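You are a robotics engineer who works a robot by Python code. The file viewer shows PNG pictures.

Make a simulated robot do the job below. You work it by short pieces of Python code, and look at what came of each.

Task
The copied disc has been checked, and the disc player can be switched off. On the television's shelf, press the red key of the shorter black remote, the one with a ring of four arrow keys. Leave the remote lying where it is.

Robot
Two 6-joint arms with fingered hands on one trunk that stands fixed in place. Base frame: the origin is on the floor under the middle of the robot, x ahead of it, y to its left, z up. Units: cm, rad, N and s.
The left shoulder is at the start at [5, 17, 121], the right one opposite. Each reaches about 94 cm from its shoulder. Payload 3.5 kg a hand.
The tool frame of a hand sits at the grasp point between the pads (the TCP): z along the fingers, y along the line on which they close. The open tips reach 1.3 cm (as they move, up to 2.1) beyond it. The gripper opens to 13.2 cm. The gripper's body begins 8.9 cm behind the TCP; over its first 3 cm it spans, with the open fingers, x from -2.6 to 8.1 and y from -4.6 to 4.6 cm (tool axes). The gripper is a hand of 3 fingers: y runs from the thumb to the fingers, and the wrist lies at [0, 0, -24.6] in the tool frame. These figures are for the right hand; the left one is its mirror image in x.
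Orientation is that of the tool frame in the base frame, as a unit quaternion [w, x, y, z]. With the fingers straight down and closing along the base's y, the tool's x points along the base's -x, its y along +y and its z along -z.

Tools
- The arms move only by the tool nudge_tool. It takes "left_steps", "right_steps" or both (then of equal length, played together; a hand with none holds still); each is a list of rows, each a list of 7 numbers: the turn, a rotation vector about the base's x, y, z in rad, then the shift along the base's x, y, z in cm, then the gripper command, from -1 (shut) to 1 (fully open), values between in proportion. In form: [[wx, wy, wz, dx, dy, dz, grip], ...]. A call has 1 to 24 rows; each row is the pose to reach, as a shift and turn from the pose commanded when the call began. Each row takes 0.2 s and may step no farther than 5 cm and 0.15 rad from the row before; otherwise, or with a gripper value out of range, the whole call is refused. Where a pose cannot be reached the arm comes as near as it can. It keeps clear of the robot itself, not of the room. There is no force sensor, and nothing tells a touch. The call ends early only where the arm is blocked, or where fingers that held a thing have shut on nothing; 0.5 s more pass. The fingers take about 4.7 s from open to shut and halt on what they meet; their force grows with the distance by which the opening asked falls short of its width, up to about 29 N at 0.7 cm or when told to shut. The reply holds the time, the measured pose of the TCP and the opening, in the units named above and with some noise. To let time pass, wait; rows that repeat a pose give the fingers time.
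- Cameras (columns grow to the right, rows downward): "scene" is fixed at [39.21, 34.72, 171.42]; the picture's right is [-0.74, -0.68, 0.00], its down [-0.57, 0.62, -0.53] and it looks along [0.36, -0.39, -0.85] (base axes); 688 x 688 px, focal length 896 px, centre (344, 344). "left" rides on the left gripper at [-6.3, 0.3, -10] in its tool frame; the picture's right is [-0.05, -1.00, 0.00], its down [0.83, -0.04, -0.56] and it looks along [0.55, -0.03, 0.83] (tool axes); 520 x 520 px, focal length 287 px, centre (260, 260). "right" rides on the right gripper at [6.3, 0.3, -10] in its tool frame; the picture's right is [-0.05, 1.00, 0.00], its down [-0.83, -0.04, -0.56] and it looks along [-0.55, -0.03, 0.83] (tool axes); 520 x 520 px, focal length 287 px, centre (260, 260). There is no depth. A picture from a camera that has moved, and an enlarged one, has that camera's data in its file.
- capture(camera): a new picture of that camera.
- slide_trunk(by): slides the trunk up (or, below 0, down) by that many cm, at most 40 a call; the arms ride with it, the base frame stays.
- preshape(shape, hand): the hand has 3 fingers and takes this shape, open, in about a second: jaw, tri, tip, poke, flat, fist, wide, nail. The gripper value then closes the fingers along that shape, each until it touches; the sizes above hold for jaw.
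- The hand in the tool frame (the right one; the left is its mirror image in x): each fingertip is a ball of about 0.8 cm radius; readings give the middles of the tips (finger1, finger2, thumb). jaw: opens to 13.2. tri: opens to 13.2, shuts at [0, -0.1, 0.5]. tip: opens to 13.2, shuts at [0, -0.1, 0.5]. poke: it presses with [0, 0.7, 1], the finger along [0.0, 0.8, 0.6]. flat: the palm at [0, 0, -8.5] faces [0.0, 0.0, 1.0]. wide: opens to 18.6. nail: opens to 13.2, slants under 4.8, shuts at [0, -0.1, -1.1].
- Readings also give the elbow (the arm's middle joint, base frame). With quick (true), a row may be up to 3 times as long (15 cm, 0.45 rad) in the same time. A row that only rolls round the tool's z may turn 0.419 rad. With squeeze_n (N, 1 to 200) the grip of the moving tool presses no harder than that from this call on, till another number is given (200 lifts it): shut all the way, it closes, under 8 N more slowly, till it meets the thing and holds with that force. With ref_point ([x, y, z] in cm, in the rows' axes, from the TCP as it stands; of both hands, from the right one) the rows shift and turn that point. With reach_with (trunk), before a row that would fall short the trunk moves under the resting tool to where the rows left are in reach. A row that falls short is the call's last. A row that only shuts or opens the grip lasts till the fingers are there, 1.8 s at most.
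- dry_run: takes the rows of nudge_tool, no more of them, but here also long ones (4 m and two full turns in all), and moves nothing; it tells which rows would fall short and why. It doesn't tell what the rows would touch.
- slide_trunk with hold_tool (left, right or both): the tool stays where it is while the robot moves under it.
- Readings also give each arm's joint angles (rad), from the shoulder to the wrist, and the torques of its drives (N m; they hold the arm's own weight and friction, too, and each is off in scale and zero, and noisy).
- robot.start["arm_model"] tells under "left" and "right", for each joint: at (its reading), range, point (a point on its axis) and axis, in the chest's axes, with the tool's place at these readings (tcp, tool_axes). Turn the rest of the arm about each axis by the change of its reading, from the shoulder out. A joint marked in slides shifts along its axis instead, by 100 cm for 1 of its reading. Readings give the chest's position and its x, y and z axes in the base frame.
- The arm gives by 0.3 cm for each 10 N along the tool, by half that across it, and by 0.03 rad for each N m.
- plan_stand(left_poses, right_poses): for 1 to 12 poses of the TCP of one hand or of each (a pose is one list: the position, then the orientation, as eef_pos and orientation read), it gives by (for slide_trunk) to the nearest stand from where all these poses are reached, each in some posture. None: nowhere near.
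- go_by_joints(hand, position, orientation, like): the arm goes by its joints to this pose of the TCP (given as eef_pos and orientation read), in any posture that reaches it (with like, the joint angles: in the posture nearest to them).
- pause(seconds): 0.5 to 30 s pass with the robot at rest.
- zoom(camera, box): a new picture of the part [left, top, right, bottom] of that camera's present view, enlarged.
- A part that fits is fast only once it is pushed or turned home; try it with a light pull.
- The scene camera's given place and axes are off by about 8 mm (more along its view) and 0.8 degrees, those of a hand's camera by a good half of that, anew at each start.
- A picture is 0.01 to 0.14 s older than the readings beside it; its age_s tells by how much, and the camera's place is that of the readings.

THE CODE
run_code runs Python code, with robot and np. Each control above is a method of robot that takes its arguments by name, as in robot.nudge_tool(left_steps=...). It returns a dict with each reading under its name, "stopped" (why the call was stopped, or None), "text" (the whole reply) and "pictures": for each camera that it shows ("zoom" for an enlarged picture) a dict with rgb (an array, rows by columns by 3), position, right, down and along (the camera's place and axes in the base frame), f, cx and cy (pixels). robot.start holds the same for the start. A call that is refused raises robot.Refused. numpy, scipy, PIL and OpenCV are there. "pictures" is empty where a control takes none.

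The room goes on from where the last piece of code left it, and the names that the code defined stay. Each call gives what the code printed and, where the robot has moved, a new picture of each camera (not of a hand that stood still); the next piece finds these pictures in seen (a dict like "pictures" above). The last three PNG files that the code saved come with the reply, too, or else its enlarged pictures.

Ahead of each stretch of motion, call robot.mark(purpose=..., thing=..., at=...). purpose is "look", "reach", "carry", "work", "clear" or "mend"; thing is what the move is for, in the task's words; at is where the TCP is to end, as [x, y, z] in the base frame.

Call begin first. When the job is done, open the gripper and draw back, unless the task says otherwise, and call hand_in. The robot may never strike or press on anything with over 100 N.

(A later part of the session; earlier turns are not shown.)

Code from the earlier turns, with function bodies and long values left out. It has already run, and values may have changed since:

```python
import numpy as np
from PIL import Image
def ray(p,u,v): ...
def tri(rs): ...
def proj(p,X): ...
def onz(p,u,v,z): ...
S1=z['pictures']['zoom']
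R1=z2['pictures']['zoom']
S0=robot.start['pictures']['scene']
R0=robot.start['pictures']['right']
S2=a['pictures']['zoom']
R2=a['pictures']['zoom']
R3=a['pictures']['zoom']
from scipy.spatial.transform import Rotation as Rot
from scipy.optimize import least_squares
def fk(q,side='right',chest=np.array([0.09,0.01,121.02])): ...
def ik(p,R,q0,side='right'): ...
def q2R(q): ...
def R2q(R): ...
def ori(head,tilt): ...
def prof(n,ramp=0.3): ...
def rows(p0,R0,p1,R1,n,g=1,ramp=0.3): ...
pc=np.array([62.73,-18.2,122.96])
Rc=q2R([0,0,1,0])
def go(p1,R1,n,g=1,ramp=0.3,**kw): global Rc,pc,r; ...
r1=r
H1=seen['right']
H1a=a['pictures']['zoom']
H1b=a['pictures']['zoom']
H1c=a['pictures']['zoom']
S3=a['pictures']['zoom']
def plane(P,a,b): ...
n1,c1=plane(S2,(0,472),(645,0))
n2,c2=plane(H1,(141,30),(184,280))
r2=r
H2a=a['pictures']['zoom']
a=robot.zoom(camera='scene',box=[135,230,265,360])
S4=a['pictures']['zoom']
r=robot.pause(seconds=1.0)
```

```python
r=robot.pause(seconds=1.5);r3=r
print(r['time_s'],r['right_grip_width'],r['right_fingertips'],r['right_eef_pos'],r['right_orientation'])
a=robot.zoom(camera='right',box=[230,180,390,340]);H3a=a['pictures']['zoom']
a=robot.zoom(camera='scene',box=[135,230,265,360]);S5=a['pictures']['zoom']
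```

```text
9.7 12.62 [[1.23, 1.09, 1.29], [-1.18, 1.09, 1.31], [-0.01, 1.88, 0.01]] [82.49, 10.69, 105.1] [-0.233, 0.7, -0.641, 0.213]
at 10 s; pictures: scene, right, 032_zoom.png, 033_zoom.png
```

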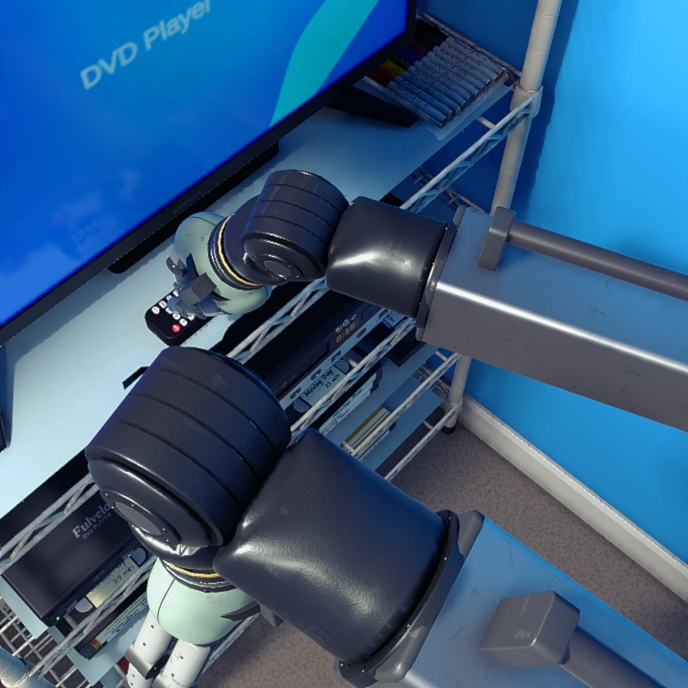

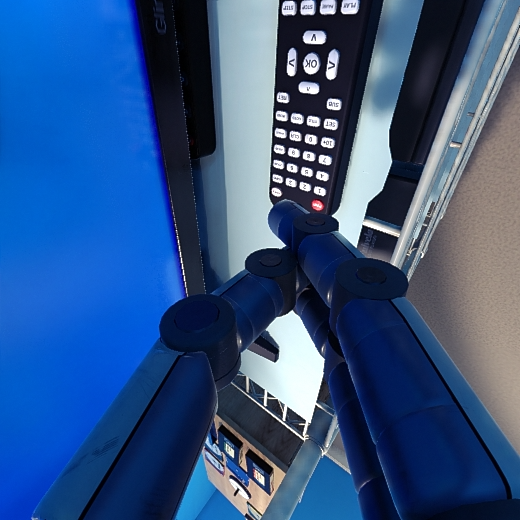

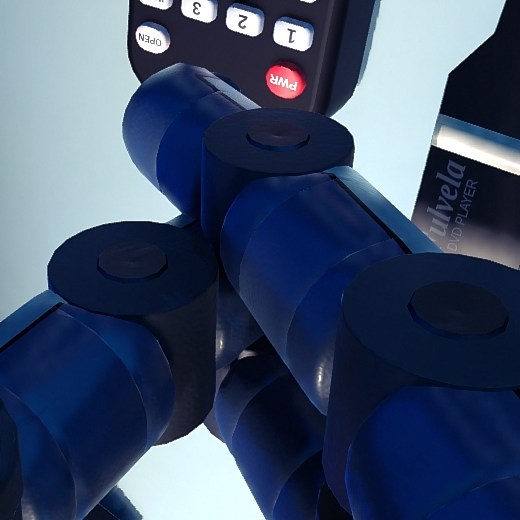

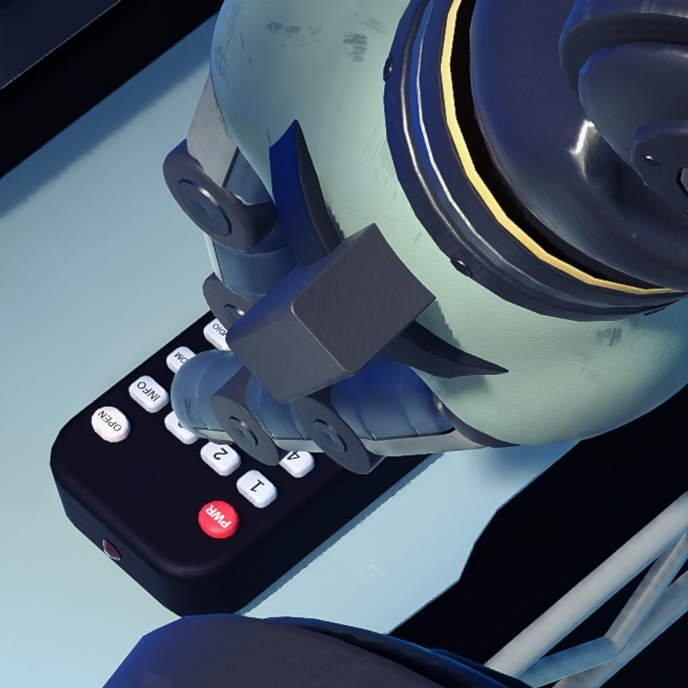

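```python
def corr(P,x):
    B=np.c_[P['right'],P['down'],P['along']];U,_,V=np.linalg.svd(B);B=U@V
    B2=B@Rot.from_rotvec(x[3:6]).as_matrix()
    return dict(position=np.array(P['position'])+B@x[:3],right=B2[:,0],down=B2[:,1],along=B2[:,2],f=P['f'],cx=P['cx'],cy=P['cy'])
obs=[]
def add(name,cam,P,uv,s=1.0): obs.append((name,cam,P,np.array(uv,float),s))
for k,uv in {'MUTE':(510,219),'USB':(435,160),'PLAY':(435,278),'STEP':(361,218),'OK':(343,292),'PWR':(184,481),'OPEN':(110,415),'SUB':(337,357),'RET':(263,295),'SET':(313,378),'MENU':(237,315),'1':(211,459),'INFO':(137,394),'8':(237,396)}.items(): add(k,0,S1,uv,1.5)
for k,uv in {'MUTE':(215,249),'USB':(200,316),'PLAY':(298,246),'STEP':(280,314),'OK':(348,279)}.items(): add(k,1,R1,uv,1.5)
for k,uv in {'PWR':(286,451),'OPEN':(143,406),'SUB':(342,101),'RET':(164,78),'SET':(331,169),'MENU':(159,140),'1':(293,401),'INFO':(145,358),'8':(255,280)}.items(): add(k,1,H1a,uv,1.5)
for k,uv in {'OK':(245,235),'PLAY':(389,18),'STEP':(160,24)}.items(): add(k,1,H1b,uv,1.5)
add('TVc',0,S0,(405.6,31),1);add('TVc',1,R2,(218,335),2)
add('G',0,S2,(285,300),2);add('G',1,R1,(294,489),2);add('G',1,H1,(160,28),2)
def tipw(rr,i): return np.array(rr['right_eef_pos'])+q2R(rr['right_orientation'])@np.array(rr['right_fingertips'][i])
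known=[(tipw(r1,0),1,H1c,(203,187),5),(tipw(r2,0),1,H2a,(152,134),6),(tipw(r3,0),1,H3a,(177,119),6),(tipw(r2,1),0,S4,(208,367),6),(tipw(r3,1),0,S5,(215,394),6)]
def BA():
    names=sorted({o[0] for o in obs})
    X0=np.concatenate([tri([ray(o[2],*o[3]) for o in obs if o[0]==n])[0] for n in names])
    sig=np.array([.5,.5,.9,.009,.009,.009,.3,.3,.4,.005,.005,.005])
    def f(x):
        res=[x[:12]/sig]
        for n,c,P,uv,s in obs:
            i=12+3*names.index(n);res.append((proj(corr(P,x[6*c:6*c+6]),x[i:i+3])-uv)/s)
        for X,c,P,uv,s in known: res.append((proj(corr(P,x[6*c:6*c+6]),X)-uv)/s)
        return np.concatenate(res)
    s=least_squares(f,np.r_[np.zeros(12),X0]);C=np.sqrt(np.diag(np.linalg.inv(s.jac.T@s.jac)))
    print('cams',s.x[:12],'rms',np.sqrt(np.mean(s.fun**2)),'known res',s.fun[-2*len(known):])
    pts={n:s.x[12+3*i:15+3*i] for i,n in enumerate(names)}
    for i,n in enumerate(names): print(n,pts[n],C[12+3*i:15+3*i])
    return s.x[:12],pts
cx,pts=BA()
```

```text
cams [-0.328  0.322 -0.596 -0.005 -0.003 -0.01   0.057 -0.228  0.216  0.008
  0.002 -0.006] rms 0.4684393639723989 known res [-0.141 -0.502  1.338  0.33  -0.288  1.132  0.323  1.368 -0.803 -1.674]
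1 [83.91  10.647 97.125] [0.07  0.061 0.122]
8 [84.915  8.775 97.162] [0.078 0.06  0.13 ]
G [ 93.153   3.027 100.012] [0.15  0.097 0.168]
INFO [87.011 10.628 97.146] [0.088 0.065 0.128]
MENU [87.018  6.914 97.121] [0.098 0.063 0.145]
MUTE [83.778 -0.685 97.248] [0.106 0.081 0.164]
OK [85.368  4.365 97.229] [0.096 0.064 0.157]
OPEN [87.019 11.595 97.115] [0.087 0.067 0.126]
PLAY [83.815  2.25  97.225] [0.084 0.069 0.156]
PWR [83.922 11.615 97.075] [0.07  0.063 0.12 ]
RET [86.921  5.991 97.239] [0.102 0.064 0.152]
SET [83.858  6.922 97.17 ] [0.076 0.058 0.138]
STEP [86.891  2.208 97.272] [0.108 0.075 0.162]
SUB [83.832  6.003 97.232] [0.079 0.059 0.145]
TVc [ 93.198 -33.262 101.27 ] [0.442 0.275 0.463]
USB [86.881 -0.677 97.26 ] [0.115 0.086 0.169]
at 10 s; pictures: none, as the robot has not moved
```

```python
robot.mark(purpose="mend",thing="thumb caught between the fingers",at=pc.tolist())
r=robot.preshape(shape='jaw',hand='right');r4=r
print(r['stopped'],{k:r[k] for k in r if k.startswith('right')})
```

```text
None {'right_eef_pos': [82.49, 10.69, 105.1], 'right_orientation': [-0.233, 0.7, -0.641, 0.213], 'right_grip_width': 13.21, 'right_shape': 'jaw', 'right_fingertips': [[1.2, 7.42, 0.68], [-1.2, 7.47, 0.69], [0.03, -7.45, 0.63]], 'right_joint angles': [-0.398, 1.628, 0.0, 0.262, -0.215, -1.019, -2.777], 'right_joint torques': [0.26, 17.64, -0.17, 1.77, -0.19, 0.58, 0.08], 'right_elbow': [58.85, 5.48, 124.25]}
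at 11 s; pictures: scene, right
```

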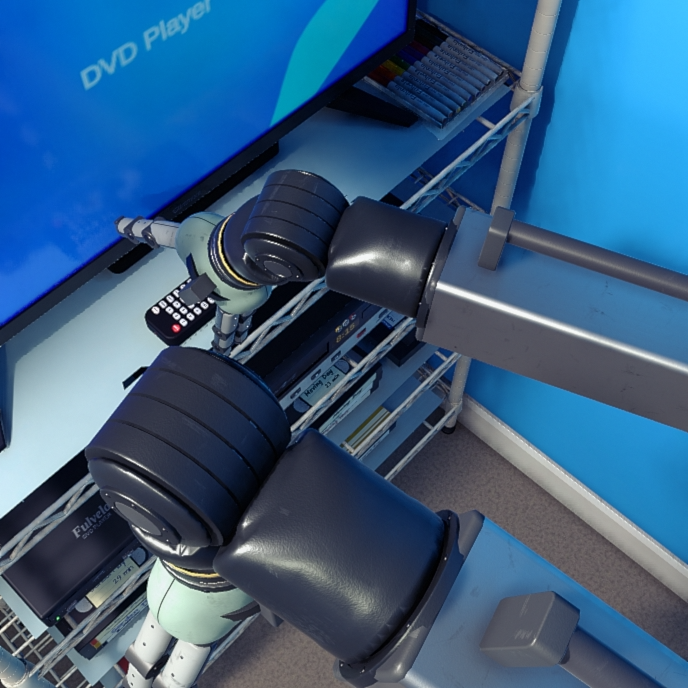

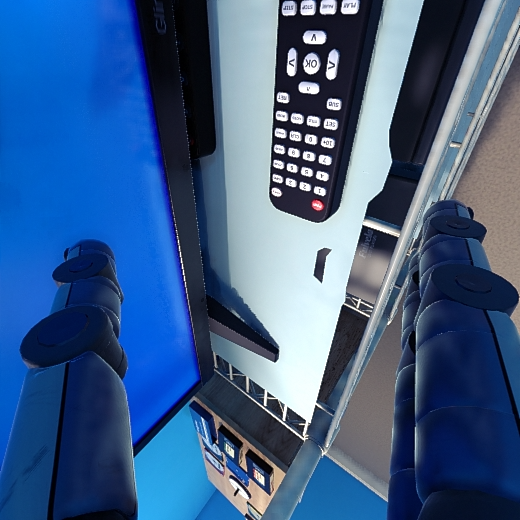

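```python
from PIL import ImageDraw
def over(P,cam,rr,name,extra=()):
    Q=corr(P,cx[6*cam:6*cam+6]);im=Image.fromarray((255*(P['rgb']/255.)**0.7).astype('uint8'));d=ImageDraw.Draw(im)
    for i in range(3):
        X=tipw(rr,i);v=X-Q['position'];v/=np.linalg.norm(v);a=np.cross(v,[0,0,1]);a/=np.linalg.norm(a);b=np.cross(v,a)
        for t in np.linspace(0,2*np.pi,48):
            u=proj(Q,X+0.8*(a*np.cos(t)+b*np.sin(t)));d.ellipse([u[0]-1,u[1]-1,u[0]+1,u[1]+1],fill='yellow')
        u=proj(Q,X);d.ellipse([u[0]-2,u[1]-2,u[0]+2,u[1]+2],fill='yellow');print(name,i,u)
    for X in [pts['PWR'],*extra]:
        u=proj(Q,X);d.ellipse([u[0]-2,u[1]-2,u[0]+2,u[1]+2],fill='lime')
    im.save(name)
H4a=robot.zoom(camera='right',box=[390,180,510,300])['pictures']['zoom']
H4b=robot.zoom(camera='right',box=[30,210,150,330])['pictures']['zoom']
S6=robot.zoom(camera='scene',box=[100,205,260,365])['pictures']['zoom']
over(H4a,1,r4,'a.png');over(H4b,1,r4,'b.png');over(S6,0,r4,'c.png')
```

```text
a.png 0 [251.658 171.333]
a.png 1 [181.137 389.159]
a.png 2 [-1330.8    344.48]
b.png 0 [1811.658   41.333]
b.png 1 [1741.137  259.159]
b.png 2 [229.2  214.48]
c.png 0 [599.852 560.261]
c.png 1 [527.735 635.322]
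c.png 2 [95.319 71.414]
at 11 s; pictures: a.png, b.png, c.png
```

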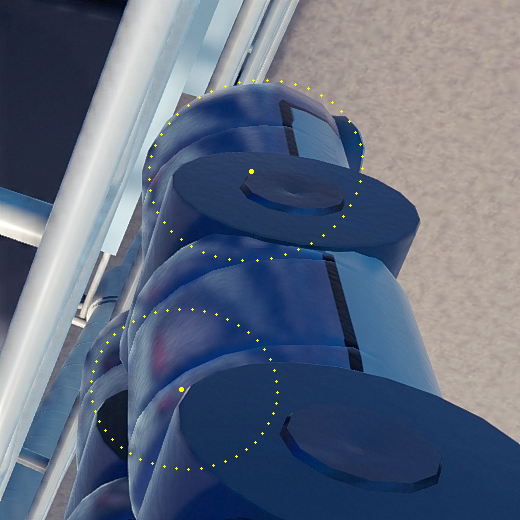

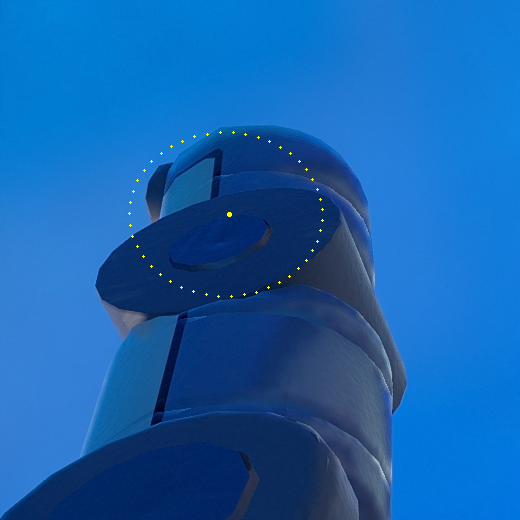

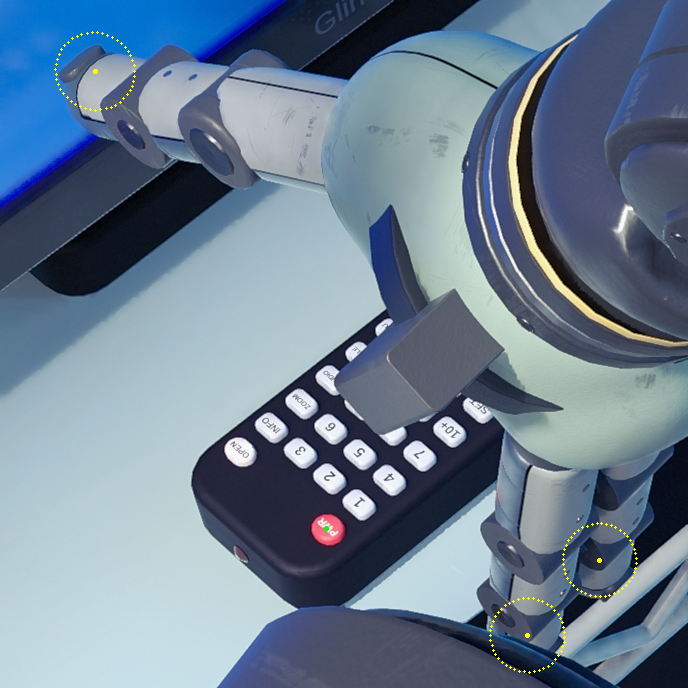

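```python
H4=seen['right']
r0=dict(right_eef_pos=[62.73,-18.2,122.96],right_orientation=[0,0,1,0],right_fingertips=[[1.19,1.51,-1.75],[-1.16,1.52,-1.78],[0.02,2.5,-1.48]])
z14=lambda u,v:(200+u/2,170+v/2);z13=lambda u,v:(500+u/4.3,v/4.3)
states=[(r0,.08),(r1,.06),(r2,.15),(r3,.15),(r4,.12)]
# state, digit(0 finger,1 thumb), joint(0 distal,1 middle), x centre, side, cam, picture, uv, sigma
J=[(0,0,0,1.2,1,1,R0,z14(353,137),1),(0,1,0,0,1,1,R0,z14(143,191),1.5),(0,0,0,1.2,1,0,S0,z13(377,403),.6),(0,0,1,1.2,1,0,S0,z13(351,343),.6),(0,1,1,0,1,0,S0,z13(541,121),.6),
(1,0,0,1.2,1,1,H1c,(413,120),2),(1,1,0,0,1,1,H1c,(102,194),2),(1,1,1,0,1,1,H1,(181,314),1.5),(1,0,0,-1.2,-1,0,S3,(364,521),2.5),(1,0,1,-1.2,-1,0,S3,(501,599),2.5),(1,1,1,0,-1,0,S3,(187,196),2.5),
(2,0,0,1.2,1,1,H2a,(296,138),2),(2,1,0,0,1,1,H2a,(128,254),2),(2,0,0,-1.2,-1,0,S4,(259,446),4),(2,0,1,-1.2,-1,0,S4,(368,482),4),(2,1,1,0,-1,0,S4,(219,222),4),
(3,0,0,1.2,1,1,H3a,(279,133),2),(3,0,1,1.2,1,1,H3a,(459,307),2),(3,1,0,0,1,1,H3a,(132,260),2),(3,0,0,-1.2,-1,0,S5,(240,431),4),(3,0,1,-1.2,-1,0,S5,(329,438),4),(3,1,1,0,-1,0,S5,(201,209),4),
(4,0,0,1.2,1,1,H4a,(294,189),3),(4,0,1,1.2,1,1,H4a,(363,442),3),(4,1,0,0,1,1,H4b,(218,239),3),(4,1,1,0,1,1,H4,(60,331),1.5),(4,0,1,-1.2,-1,0,S6,(508,555),2.5),(4,1,0,0,-1,0,S6,(129,135),2.5),(4,1,1,0,-1,0,S6,(208,153),2.5)]
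def BA2(verbose=True):
    names=sorted({o[0] for o in obs});N=len(names);ns=len(states)
    X0=np.concatenate([pts[n] if n in pts else tri([ray(o[2],*o[3]) for o in obs if o[0]==n])[0] for n in names])
    sig=np.array([.5,.5,.9,.009,.009,.009,.3,.3,.4,.005,.005,.005])
    g0=np.array([.95,1.05,.95,1.05,2.2,3.0,2.2,3.0])
    a0=np.zeros((ns,2,4));
    for s,(fa,ta) in enumerate([(-1,1.2),(-1,1.3),(-.6,.8),(-.4,.8),(.3,-.3)]+[(0,0)]*(ns-5)): a0[s,0,2:]=fa,fa*.6;a0[s,1,2:]=ta,ta*.6
    def f(x):
        c_=x[:12];P3=x[12:12+3*N].reshape(-1,3);g=x[12+3*N:20+3*N];A=x[20+3*N:].reshape(ns,2,4)
        res=[c_/sig,(g-g0)/[.2,.2,.2,.2,.6,.6,.6,.6],((A-a0)[:,:,2:]/1.).ravel(),(A[:,:,:2]/np.array([s[1] for s in states])[:,None,None]).ravel()]
        kz=[P3[i,2] for i,n in enumerate(names) if n not in('G','TVc') and not n.startswith('_')];res.append((kz-np.mean(kz))/0.04)
        for n,c,P,uv,s in obs: res.append((proj(corr(P,x[6*c:6*c+6]),P3[names.index(n)])-uv)/s)
        for s,d,j,xc,side,c,P,uv,sg in J:
            rr=states[s][0];T=np.array(rr['right_fingertips']);t=(T[2] if d else (T[0]+T[1])/2)[1:]+A[s,d,:2]
            for k in range(j+1): t=t-g[4+2*d+k]*np.array([np.sin(A[s,d,2+k]),np.cos(A[s,d,2+k])])
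            X=np.array(rr['right_eef_pos'])+q2R(rr['right_orientation'])@np.r_[xc+side*g[2*d+j],t]
            res.append((proj(corr(P,x[6*c:6*c+6]),X)-uv)/sg)
        return np.concatenate(res)
    s=least_squares(f,np.r_[cx,X0,g0,a0.ravel()],loss='soft_l1',f_scale=2);C=np.sqrt(np.diag(np.linalg.inv(s.jac.T@s.jac)))
    print('cams',s.x[:12],'\nsd',C[:12],'rms',np.sqrt(np.mean(s.fun**2)),'\ngeom',s.x[12+3*N:20+3*N])
    if verbose: print(s.x[20+3*N:].reshape(ns,8));print(s.fun[-2*len(J):].round(1))
    p={n:s.x[12+3*i:15+3*i] for i,n in enumerate(names)}
    for n in ('PWR','1','OPEN','MUTE','G'): i=names.index(n);print(n,p[n],C[12+3*i:15+3*i])
    return s.x[:12],p
cx,pts=BA2()
over(H4a,1,r4,'a.png');over(H4b,1,r4,'b.png');over(S6,0,r4,'c.png')
```

```text
cams [-0.194 -0.098 -1.783 -0.008 -0.005 -0.013 -0.221 -0.384  0.14   0.001
  0.002 -0.004] 
sd [0.251 0.291 0.216 0.003 0.003 0.002 0.082 0.078 0.096 0.003 0.002 0.002] rms 0.5673586844347641 
geom [0.816 0.937 1.142 1.221 1.973 3.47  2.262 3.354]
[[-0.032  0.008 -1.351 -0.637 -0.031 -0.008  1.311  0.592]
 [ 0.024  0.002 -1.602 -0.674  0.003  0.     1.589  0.978]
 [-0.03   0.045 -0.584 -0.386 -0.016 -0.014  0.827  0.544]
 [-0.046  0.117 -0.394 -0.241  0.015  0.014  0.858  0.684]
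 [-0.047 -0.07   0.574  0.431 -0.026  0.052 -0.488 -0.363]]
[ 0.2 -0.3  0.5 -0.9  0.1 -0.1 -0.2 -0.1  0.1 -0.4  0.3 -0.1 -0.1  0.2
  0.1  0.   0.  -1.3 -0.6  0.3 -0.3  0.4  0.1  0.1 -0.   0.1  0.  -0.2
 -0.3  0.2 -0.4  0.5 -0.7 -0.2 -0.5  0.4 -0.   0.1  2.4  2.   3.   4.
 -0.1  0.2  0.  -0.1  0.1 -0.1 -0.  -0.   0.4  0.1 -0.5 -0.   0.3 -0.2
  0.4 -1.1]
PWR [84.234 11.704 97.011] [0.085 0.042 0.132]
1 [84.239 10.727 97.023] [0.085 0.039 0.133]
OPEN [87.394 11.701 97.021] [0.098 0.044 0.132]
MUTE [84.179 -0.804 97.033] [0.095 0.057 0.135]
G [93.711  2.981 99.84 ] [0.146 0.069 0.164]
a.png 0 [277.708 179.769]
a.png 1 [204.347 394.609]
a.png 2 [-1297.43    353.311]
b.png 0 [1837.708   49.769]
b.png 1 [1764.347  264.609]
b.png 2 [262.57  223.311]
c.png 0 [607.403 564.424]
c.png 1 [536.101 638.38 ]
c.png 2 [111.857  81.923]
at 11 s; pictures: a.png, b.png, c.png
```

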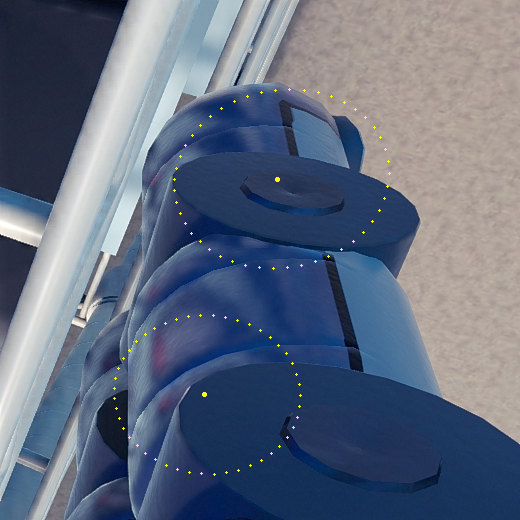

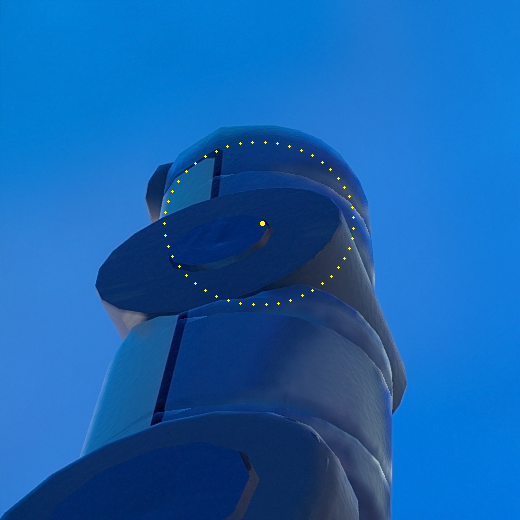

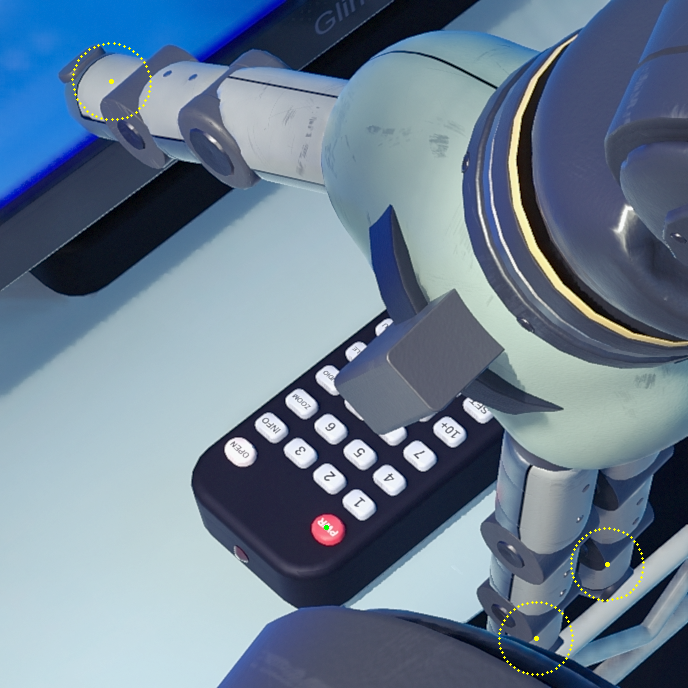

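```python
Rp=ori(np.radians(11),np.radians(45))
tip_t=np.array([1.2,3.85,0.9])
p_h=np.array([84.1,11.85,99.6])-Rp@tip_t
print(p_h,ik(p_h,Rp,r['right_joint angles']),ik(p_h-[0,0,2],Rp,r['right_joint angles']))
rw=rows(pc,Rc,p_h,Rp,13,-0.09)
d=robot.dry_run(right_steps=[list(map(float,x)) for x in rw]);print(d['text'])
if 'every row is in reach' in d['text']:
    robot.mark(purpose="reach",thing="red key of the shorter black remote",at=p_h.tolist())
    r5=go(p_h,Rp,13,-0.09)
    print([tipw(r5,i) for i in range(3)])
```

```text
[ 85.919  13.426 102.959] [-0.402  1.56   0.     0.273 -0.208 -0.797 -2.846] [-0.402  1.532  0.     0.273 -0.214 -0.769 -2.837]
every row is in reach
right fingertips at the last pose, as now bent (base frame): [[81.4, 11.3, 97.3], [80.9, 13.7, 97.3], [91.4, 14.5, 107.9]]
None {'time_s': 13.6, 'right_eef_pos': [85.96, 13.42, 103.09], 'right_orientation': [-0.296, 0.713, -0.587, 0.242], 'right_grip_width': 5.96, 'right_shape': 'jaw', 'right_fingertips': [[1.28, 3.86, 0.48], [-1.18, 3.77, 0.53], [-0.02, -3.9, 0.38]], 'right_joint angles': [-0.4, 1.564, 0.0, 0.272, -0.202, -0.799, -2.852], 'right_joint torques': [0.73, 17.46, 0.11, 0.6, -0.06, 0.77, 0.05], 'right_elbow': [59.66, 6.18, 120.96], "right joints allow a turn about the tool's z of": [5.76, -0.175], 'chest position': [0.11, 0.05, 121.02]}
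[array([ 83.859,  11.71 , 100.019]), array([ 83.482,  14.143, 100.053]), array([ 88.928,  14.018, 105.578])]
at 14 s; pictures: scene, right
```

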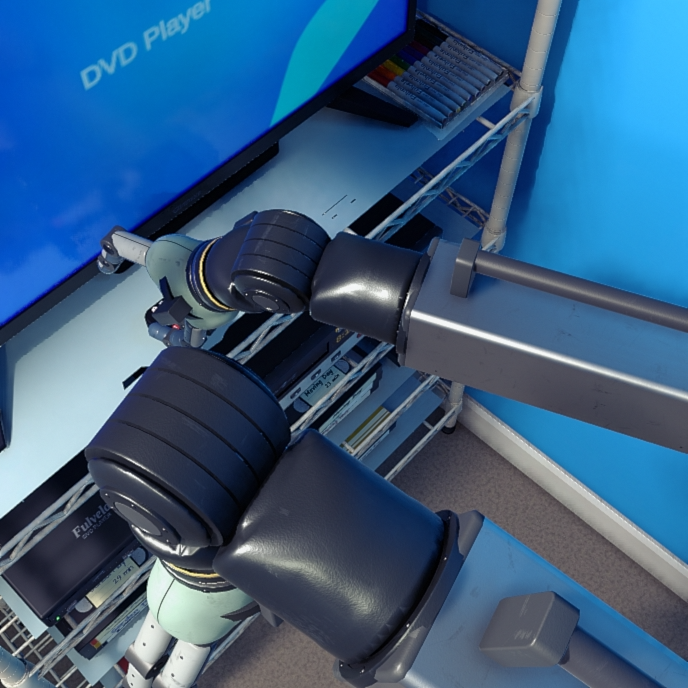

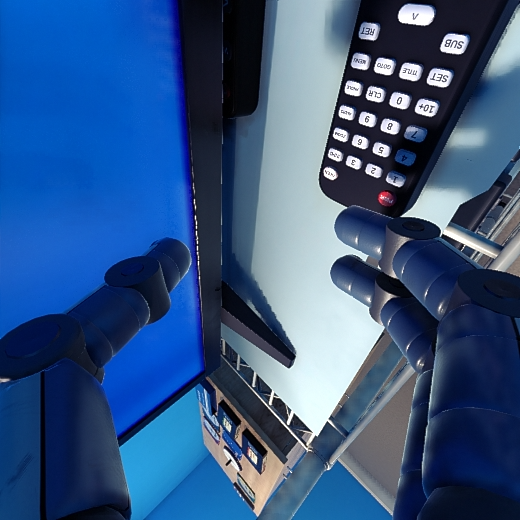

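```python
H5=seen['right']
H5a=robot.zoom(camera='right',box=[315,170,455,310])['pictures']['zoom']
H5b=robot.zoom(camera='right',box=[290,10,490,210])['pictures']['zoom']
S7=robot.zoom(camera='scene',box=[90,225,220,355])['pictures']['zoom']
over(H5a,1,r5,'a.png');over(H5b,1,r5,'b.png',[pts[k] for k in ('OPEN','SUB','RET','1','8')]);over(S7,0,r5,'c.png')
```

```text
a.png 0 [145.636 196.202]
a.png 1 [109.599 379.232]
a.png 2 [-545.651  330.654]
b.png 0 [166.959 553.33 ]
b.png 1 [141.732 681.453]
b.png 2 [-316.949  647.448]
c.png 0 [441.878 467.125]
c.png 1 [353.763 558.895]
c.png 2 [102.835 207.293]
at 14 s; pictures: a.png, b.png, c.png
```

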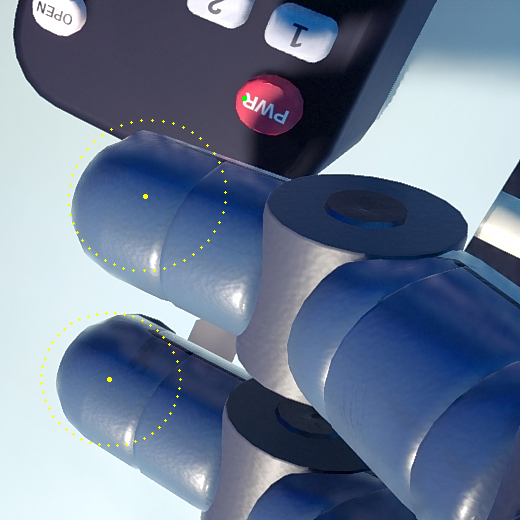

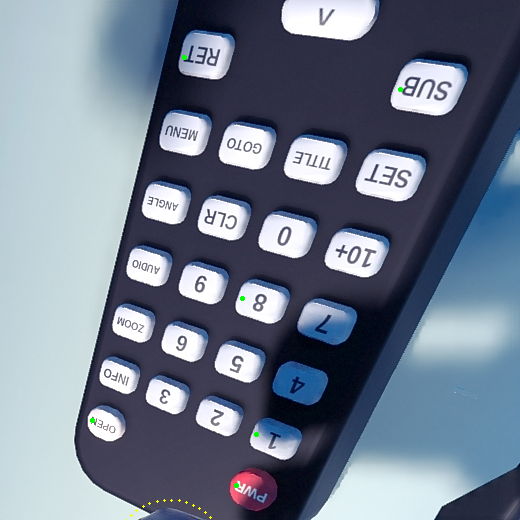

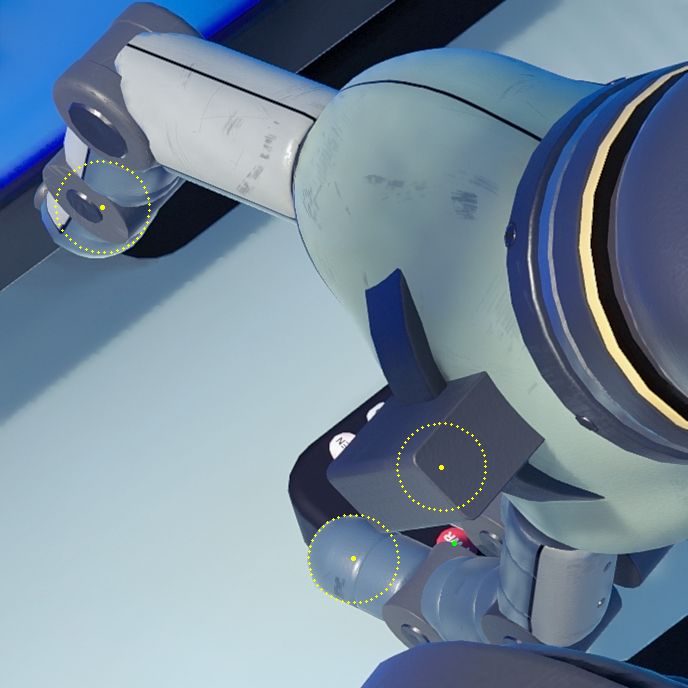

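```python
for k,uv in {'PWR':(251,492),'OPEN':(103,426),'SUB':(427,90),'RET':(203,57),'SET':(389,178),'MENU':(181,134),'1':(273,441),'INFO':(115,377),'8':(260,303)}.items(): add(k,1,H5b,uv,1.5)
states.append((r5,.06))
J+=[(5,0,0,1.2,1,1,H5a,(366,205),2),(5,0,0,-1.2,1,1,H5a,(310,411),4),(5,1,0,0,1,1,H5,(130,270),1.5),(5,1,1,0,1,1,H5,(31,340),2),(5,0,0,-1.2,-1,0,S7,(412,638),3),(5,1,0,0,-1,0,S7,(84,207),2.5),(5,1,1,0,-1,0,S7,(97,131),2.5),(5,0,0,1.2,-1,0,S7,(490,544),4)]
cx,pts=BA2()
over(H5a,1,r5,'a.png');over(H5b,1,r5,'b.png',[pts[k] for k in ('OPEN','SUB','RET','1','8')]);over(S7,0,r5,'c.png')
for P,rr in ((H1,r1),(H4,r4),(H5,r5),(H5a,r5),(H5b,r5)):
    R=q2R(rr['right_orientation']);print(R.T@(P['position']-rr['right_eef_pos']),R.T@P['along'],R.T@P['right'])
```

```text
cams [ 0.31  -0.006 -0.413 -0.007 -0.012 -0.018 -0.166 -0.547  0.68  -0.005
  0.012 -0.01 ] 
sd [0.264 0.26  0.219 0.003 0.003 0.002 0.085 0.071 0.063 0.002 0.002 0.002] rms 1.1180827299010707 
geom [0.654 0.662 1.007 1.07  2.007 3.275 2.056 3.25 ]
[[ 0.025  0.003 -1.603 -0.643 -0.028 -0.001  1.488  0.448]
 [ 0.172  0.026 -1.814 -0.768 -0.103  0.017  1.774  0.972]
 [-0.227  0.233 -0.785 -0.453  0.101  0.076  0.922  0.516]
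 [-0.162  0.446 -0.524 -0.272  0.135  0.092  0.965  0.657]
 [ 0.174  0.384  0.615  0.418  0.031 -0.034 -0.695 -0.359]
 [ 0.026 -0.02  -0.867 -0.     0.008  0.076  0.129  0.408]]
[ 0.5 -0.7  0.4 -1.1  2.8  0.1  0.2  0.1 -0.1 -0.7  0.8  0.6  0.2  0.6
  2.   0.2 -2.  -2.5 -2.2  0.6 -1.2 -0.2  0.7  0.4 -0.1  0.3 -1.1 -1.2
 -0.4  0.2 -0.5  0.6 -0.4 -0.1 -0.5  0.5 -0.1  0.2  1.3  1.   2.4  3.
 -0.2  0.3 -0.1  0.5  0.   0.3 -0.1 -0.3  1.   0.4 -0.3 -0.   0.8 -0.5
 -0.3 -1.9 -0.  -0.9 -1.4  1.  -1.8 -1.  -1.6 -0.4  0.7  0.2  1.   1.
  0.5  0.6  1.9 -0.2]
PWR [84.01  11.666 97.117] [0.072 0.04  0.132]
1 [84.012 10.722 97.139] [0.072 0.036 0.131]
OPEN [87.058 11.697 97.13 ] [0.087 0.041 0.131]
MUTE [84.007 -0.519 97.188] [0.084 0.054 0.133]
G [ 93.281   3.319 100.038] [0.137 0.068 0.166]
a.png 0 [146.119 201.332]
a.png 1 [105.97  390.584]
a.png 2 [-578.974  336.939]
b.png 0 [167.296 556.921]
b.png 1 [139.192 689.399]
b.png 2 [-340.276  651.847]
c.png 0 [435.144 460.486]
c.png 1 [344.898 553.116]
c.png 2 [ 90.89  195.081]
[ 6.251  0.296 -9.829] [-0.554 -0.029  0.832] [-0.051  0.999  0.   ]
[ 6.251  0.296 -9.829] [-0.554 -0.029  0.832] [-0.051  0.999  0.   ]
[  6.283   0.558 -10.206] [-0.553 -0.028  0.833] [-0.052  0.999 -0.001]
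[  6.283   0.558 -10.206] [-0.553 -0.028  0.833] [-0.052  0.999 -0.001]
[  6.283   0.558 -10.206] [-0.553 -0.028  0.833] [-0.052  0.999 -0.001]
at 14 s; pictures: a.png, b.png, c.png
```

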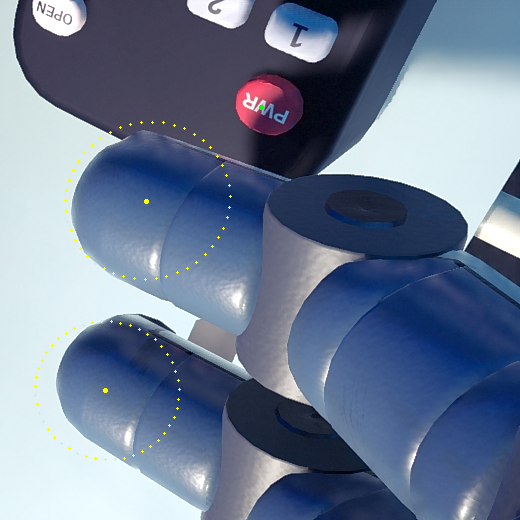

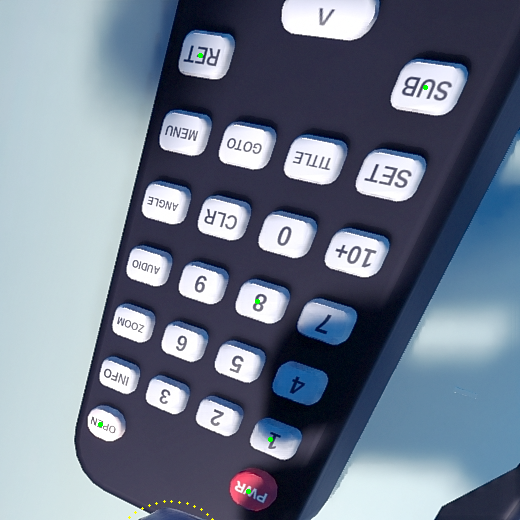

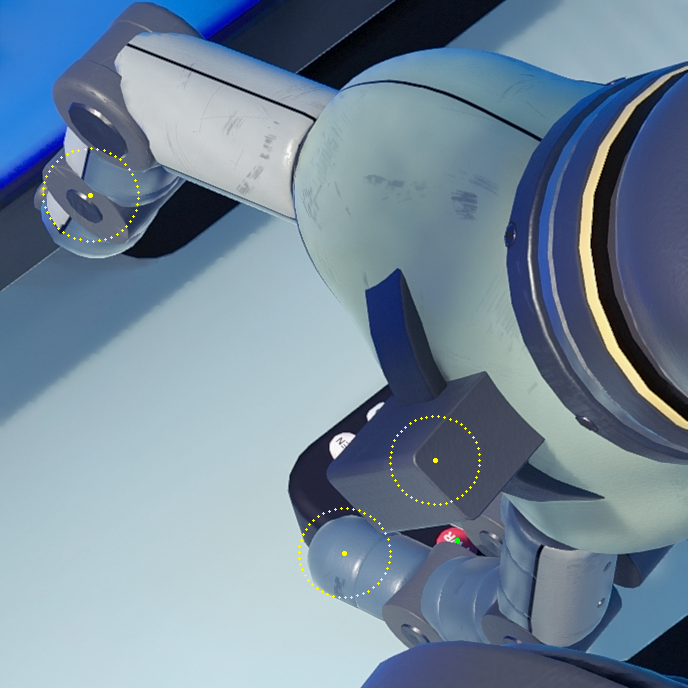

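```python
def tie(P,rr):
    R=q2R(rr['right_orientation'])
    P.setdefault('pos0',np.array(P['position']))
    P['position']=np.array(rr['right_eef_pos'])+R@[6.3,0.3,-10]
    a=np.array([-0.554,-0.0287,0.832]);rt=np.array([-0.0517,0.9987,0]);P['along']=R@a;P['right']=R@rt;P['down']=R@np.cross(a,rt)
for P in (R0,R1,R2,R3): tie(P,r0)
for P in (H1,H1a,H1b,H1c,H2a,H3a,H4,H4a,H4b): tie(P,r4)
for P in (H5,H5a,H5b): tie(P,r5)
cx,pts=BA2()
over(H5a,1,r5,'a.png');over(H4a,1,r4,'b.png');over(S7,0,r5,'c.png')
```

```text
cams [-0.308  0.789 -2.095  0.002 -0.004 -0.011 -0.293 -0.473 -0.125 -0.009
 -0.001 -0.009] 
sd [0.234 0.264 0.185 0.003 0.003 0.002 0.077 0.07  0.057 0.002 0.002 0.002] rms 0.6992142363409528 
geom [0.938 1.129 1.258 1.399 2.024 3.574 2.439 3.392]
[[-0.119  0.019 -1.383 -0.634  0.006  0.002  1.349  0.552]
 [-0.041  0.004 -1.497 -0.633  0.073  0.006  1.475  0.955]
 [ 0.033 -0.066 -0.49  -0.373 -0.074 -0.077  0.768  0.53 ]
 [ 0.006 -0.021 -0.318 -0.236 -0.042 -0.041  0.795  0.668]
 [-0.099 -0.202  0.525  0.431  0.01  -0.026 -0.369 -0.372]
 [ 0.018 -0.027 -0.559 -0.    -0.012 -0.035  0.321  0.388]]
[-0.1  1.3  0.2 -0.6 -1.   0.6 -0.1 -0.1  0.  -0.4  0.2 -0.3 -0.6  0.3
  0.7  0.   0.8 -0.5 -0.2  0.1 -0.3 -0.2 -0.  -0.1  0.  -0.   0.2 -0.2
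 -0.3  0.2 -0.3  0.4 -0.8 -0.7 -0.5  0.5  0.  -0.1  2.5  2.   3.   4.1
 -0.   0.   0.  -0.   0.  -0.2  0.5  0.3  0.7 -0.2 -0.3  0.5  0.3 -1.9
  0.2 -2.2  0.4 -0.7 -0.8  0.6  0.2 -0.9 -0.7  0.  -0.8 -0.3 -0.4  0.6
 -0.   0.7  0.4 -0.3]
PWR [84.27  11.731 97.123] [0.07  0.035 0.116]
1 [84.278 10.741 97.13 ] [0.07  0.033 0.117]
OPEN [87.472 11.746 97.153] [0.083 0.038 0.117]
MUTE [84.28  -0.916 97.118] [0.08  0.051 0.12 ]
G [ 93.829   2.906 100.016] [0.133 0.062 0.149]
a.png 0 [178.622 204.961]
a.png 1 [138.188 384.63 ]
a.png 2 [-510.528  334.193]
b.png 0 [260.926 179.145]
b.png 1 [189.987 386.11 ]
b.png 2 [-1260.456   340.621]
c.png 0 [444.964 470.821]
c.png 1 [357.244 561.798]
c.png 2 [107.756 210.651]
at 14 s; pictures: a.png, b.png, c.png
```

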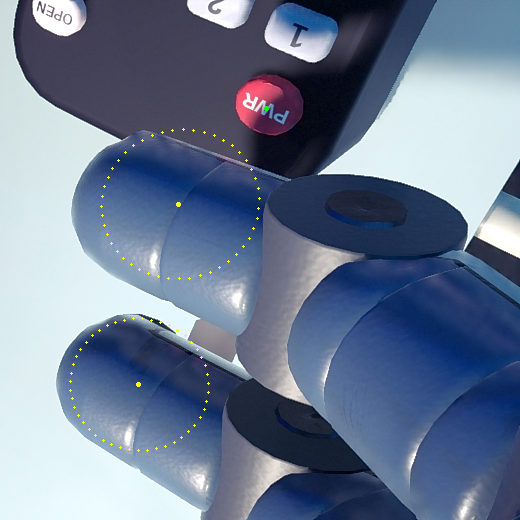

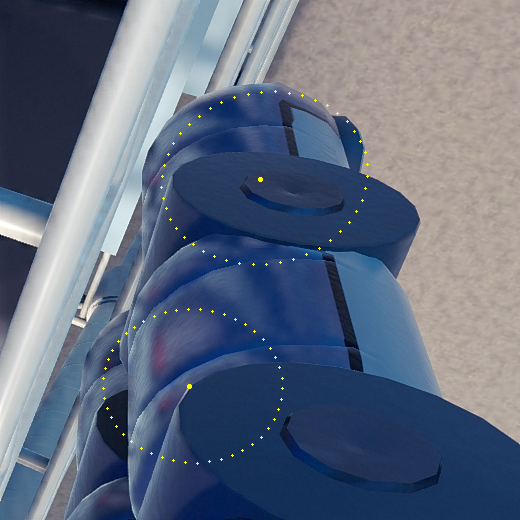

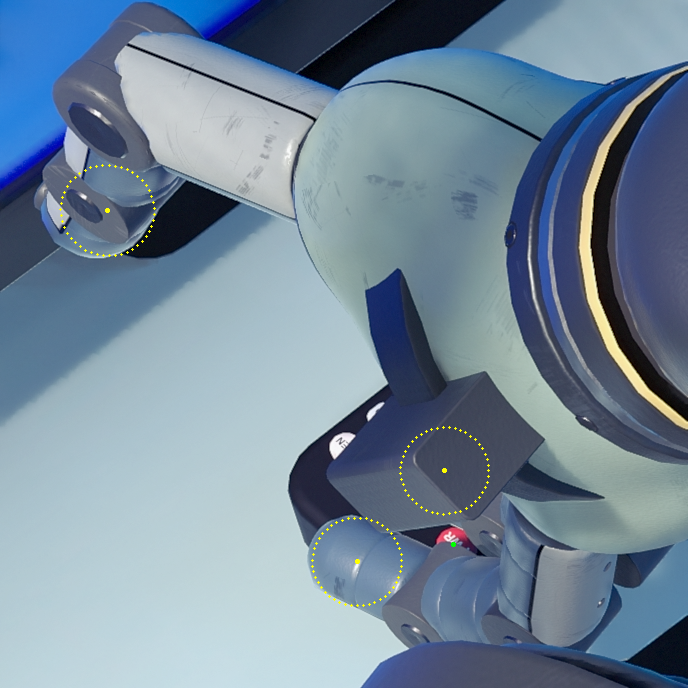

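```python
def C(P,c): return corr(P,cx[6*c:6*c+6])
def totool(rr,X): return q2R(rr['right_orientation']).T@(X-np.array(rr['right_eef_pos']))
def tobase(rr,t): return q2R(rr['right_orientation'])@np.array(t)+np.array(rr['right_eef_pos'])
def onx(rr,P,c,uv,x):
    o,d=ray(C(P,c),*uv);o=totool(rr,o);d=q2R(rr['right_orientation']).T@d;return o+d*(x-o[0])/d[0]
b2,e=tri([ray(C(H5a,1),122,380),ray(C(S7,0),353,560)]);print('ball2',b2,totool(r5,b2),e)
print('ball1',onx(r5,H5a,1,(151,201),1.2),'ball2',onx(r5,H5a,1,(122,380),-1.2),onx(r5,S7,0,(353,560),-1.2))
print('ball r1',onx(r1,H1c,1,(203,187),1.2),r1['right_fingertips'][0])
print('ball r4',onx(r4,H4a,1,(246,172),1.2),r4['right_fingertips'][0])
# nail outline candidates
def nail(rr,P,c,ctr,ang,name,al=(0.1,0.75),be=0.72):
    a=np.array([0,np.sin(ang),np.cos(ang)]);b=np.array([0,np.cos(ang),-np.sin(ang)])
    im=Image.fromarray((255*(P['rgb']/255.)**0.6).astype('uint8'));d=ImageDraw.Draw(im)
    for ct in ctr:
        q=[tuple(proj(C(P,c),tobase(rr,ct+a*u+b*be+[w,0,0]))) for u,w in ((al[0],.5),(al[1],.5),(al[1],-.5),(al[0],-.5),(al[0],.5))]
        d.line(q,fill='yellow');d.line(q[1:3],fill='red')
    im.save(name)
H5c=robot.zoom(camera='right',box=[320,200,420,300])['pictures']['zoom'];tie(H5c,r5)
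nail(r5,H5c,1,[onx(r5,H5a,1,(151,201),1.2),onx(r5,H5a,1,(122,380),-1.2)],-.56,'a.png')
nail(r1,H1c,1,[onx(r1,H1c,1,(203,187),1.2)],-1.5,'b.png')
nail(r4,H4a,1,[onx(r4,H4a,1,(246,172),1.2)],.5,'c.png')
```

```text
ball2 [ 83.626  14.177 100.063] [-1.186  3.658  0.628] [0.05608892307081638, 0.05608892307082169]
ball1 [1.2   3.647 0.747] ball2 [-1.2    3.609  0.66 ] [-1.2    3.699  0.569]
ball r1 [ 1.2    1.664 -2.215] [1.2, 1.93, -2.24]
ball r4 [1.2   7.364 0.834] [1.2, 7.42, 0.68]
at 14 s; pictures: a.png, b.png, c.png
```

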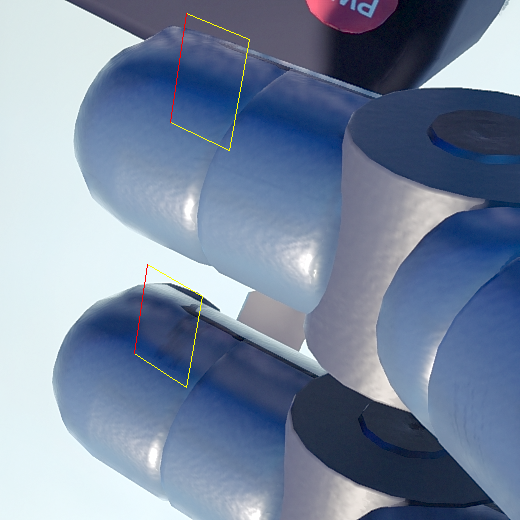

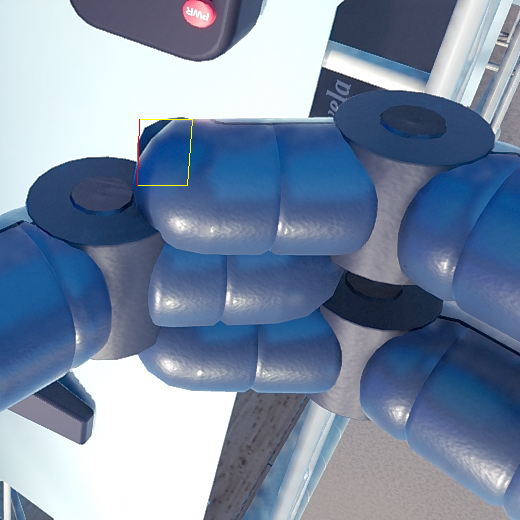

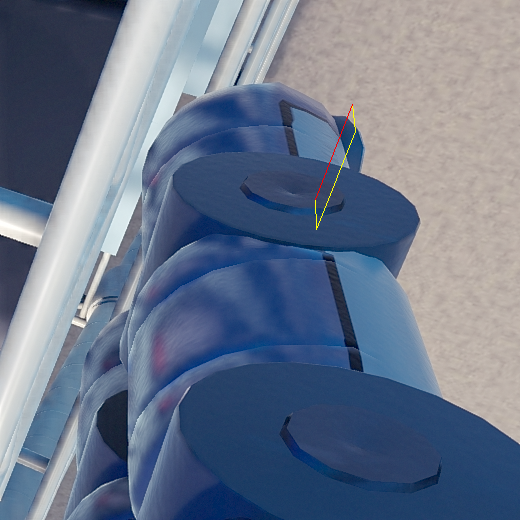

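```python
fw=np.array([0,-1,1])/2**.5;dn=np.array([0,1,1])/2**.5
ct=np.array([1.2,0,0])-1.9*fw+3.95*dn
aim=pts['PWR']+[0,0.18,0]
now=tobase(r5,ct);print(now,aim,aim-now)
p1=pc+(aim+[0,0,0.4]-now)
robot.mark(purpose="reach",thing="red key of the shorter black remote",at=p1.tolist())
r6=go(p1,Rp,4,-0.09)
print(tobase(r6,ct)-aim)
H6a=robot.zoom(camera='right',box=[310,150,450,290])['pictures']['zoom'];tie(H6a,r6)
H6b=robot.zoom(camera='right',box=[290,10,510,230])['pictures']['zoom'];tie(H6b,r6)
S8=robot.zoom(camera='scene',box=[105,250,220,365])['pictures']['zoom']
ks=[pts[k] for k in ('OPEN','SUB','RET','1','8')]
over(H6a,1,r6,'a.png',ks);over(H6b,1,r6,'b.png',ks);over(S8,0,r6,'c.png')
```

```text
[84.324 11.885 99.138] [84.27  11.911 97.123] [-0.054  0.026 -2.015]
None {'time_s': 14.7, 'right_eef_pos': [85.94, 13.45, 101.66], 'right_orientation': [-0.297, 0.713, -0.586, 0.243], 'right_grip_width': 5.96, 'right_shape': 'jaw', 'right_fingertips': [[1.28, 3.86, 0.48], [-1.18, 3.77, 0.53], [-0.02, -3.9, 0.38]], 'right_joint angles': [-0.4, 1.541, 0.0, 0.272, -0.206, -0.775, -2.847], 'right_joint torques': [-0.06, 17.37, 0.06, -0.37, -0.15, 0.81, 0.1], 'right_elbow': [59.47, 6.18, 119.49], "right joints allow a turn about the tool's z of": [5.76, -0.175], 'chest position': [0.11, 0.05, 121.02]}
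[0.048 0.001 0.58 ]
a.png 0 [197.222 279.261]
a.png 1 [156.788 458.93 ]
a.png 2 [-491.928  408.493]
b.png 0 [172.751 508.602]
b.png 1 [147.023 622.925]
b.png 2 [-265.751  590.832]
c.png 0 [426.044 432.404]
c.png 1 [328.578 534.624]
c.png 2 [ 51.037 145.092]
at 15 s; pictures: scene, right, a.png, b.png, c.png
```

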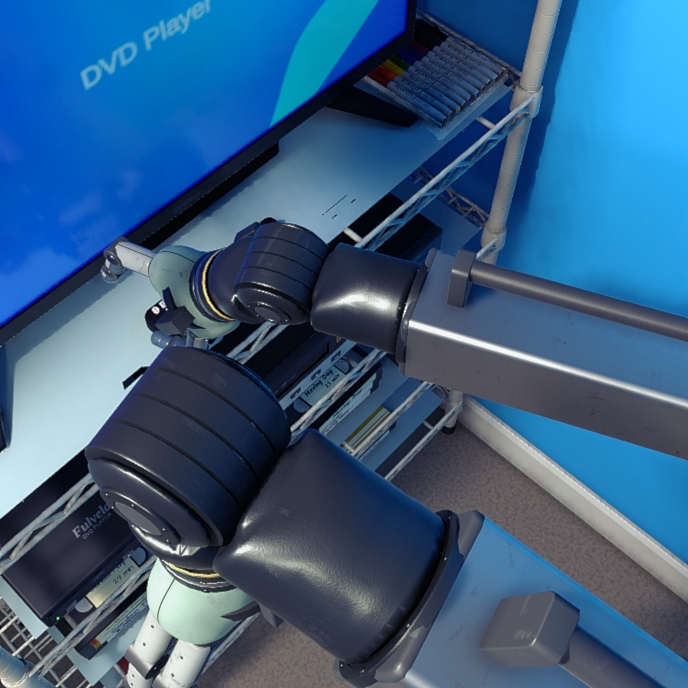

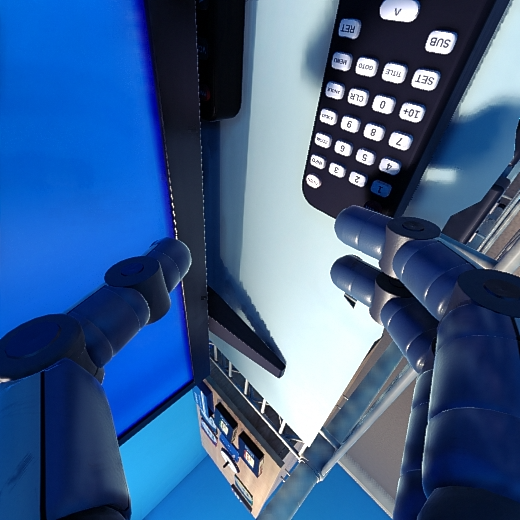

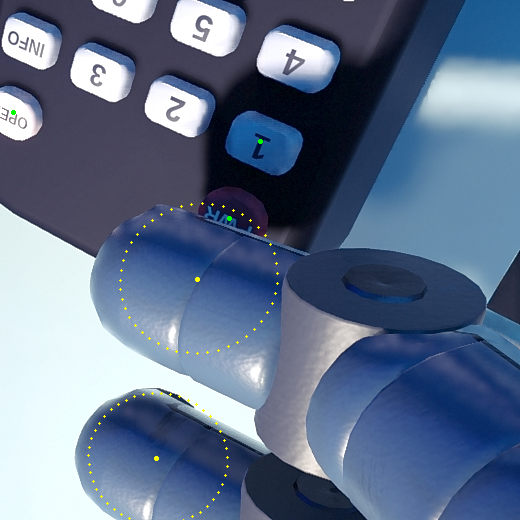

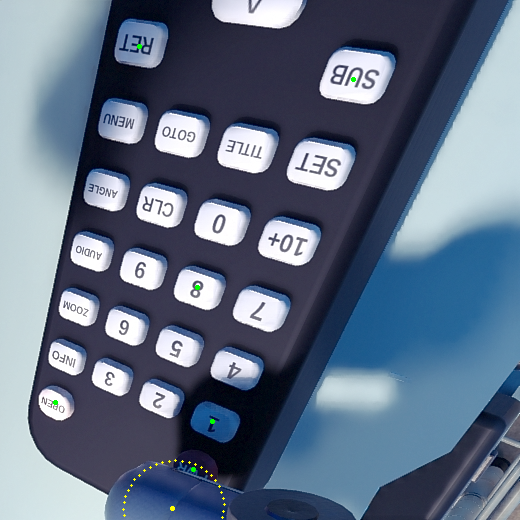

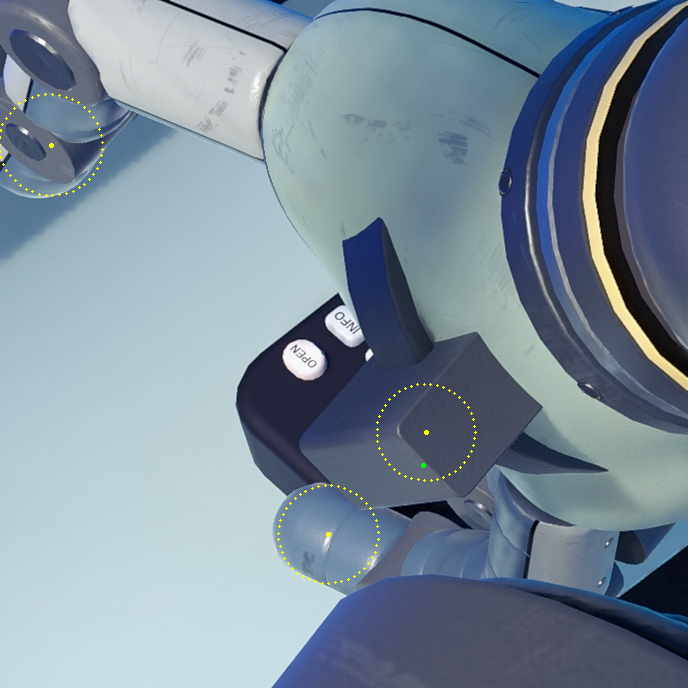

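```python
p2=pc+[-0.05,0,-0.8]
robot.mark(purpose="work",thing="red key of the shorter black remote",at=p2.tolist())
r7=go(p2,Rp,4,-0.09)
print(tobase(r7,ct)-aim)
H7a=robot.zoom(camera='right',box=[310,150,450,290])['pictures']['zoom'];tie(H7a,r7)
L=robot.zoom(camera='scene',box=[0,530,150,680])['pictures']['zoom']
over(H7a,1,r7,'a.png',ks);Image.fromarray(L['rgb']).save('b.png')
```

```text
None {'time_s': 15.9, 'right_eef_pos': [85.74, 13.27, 100.8], 'right_orientation': [-0.296, 0.713, -0.587, 0.243], 'right_grip_width': 5.9, 'right_shape': 'jaw', 'right_fingertips': [[1.2, 3.7, 0.47], [-1.18, 3.77, 0.53], [-0.02, -3.9, 0.38]], 'right_joint angles': [-0.4, 1.531, 0.0, 0.272, -0.208, -0.766, -2.845], 'right_joint torques': [0.97, 16.51, -0.04, 0.47, -0.16, 0.41, 0.07], 'right_elbow': [59.53, 6.08, 118.56], "right joints allow a turn about the tool's z of": [5.76, -0.175], 'chest position': [0.08, 0.05, 121.02]}
[-0.161 -0.18  -0.276]
a.png 0 [181.422 286.848]
a.png 1 [156.788 458.93 ]
a.png 2 [-491.928  408.493]
at 16 s; pictures: scene, right, a.png, b.png
```

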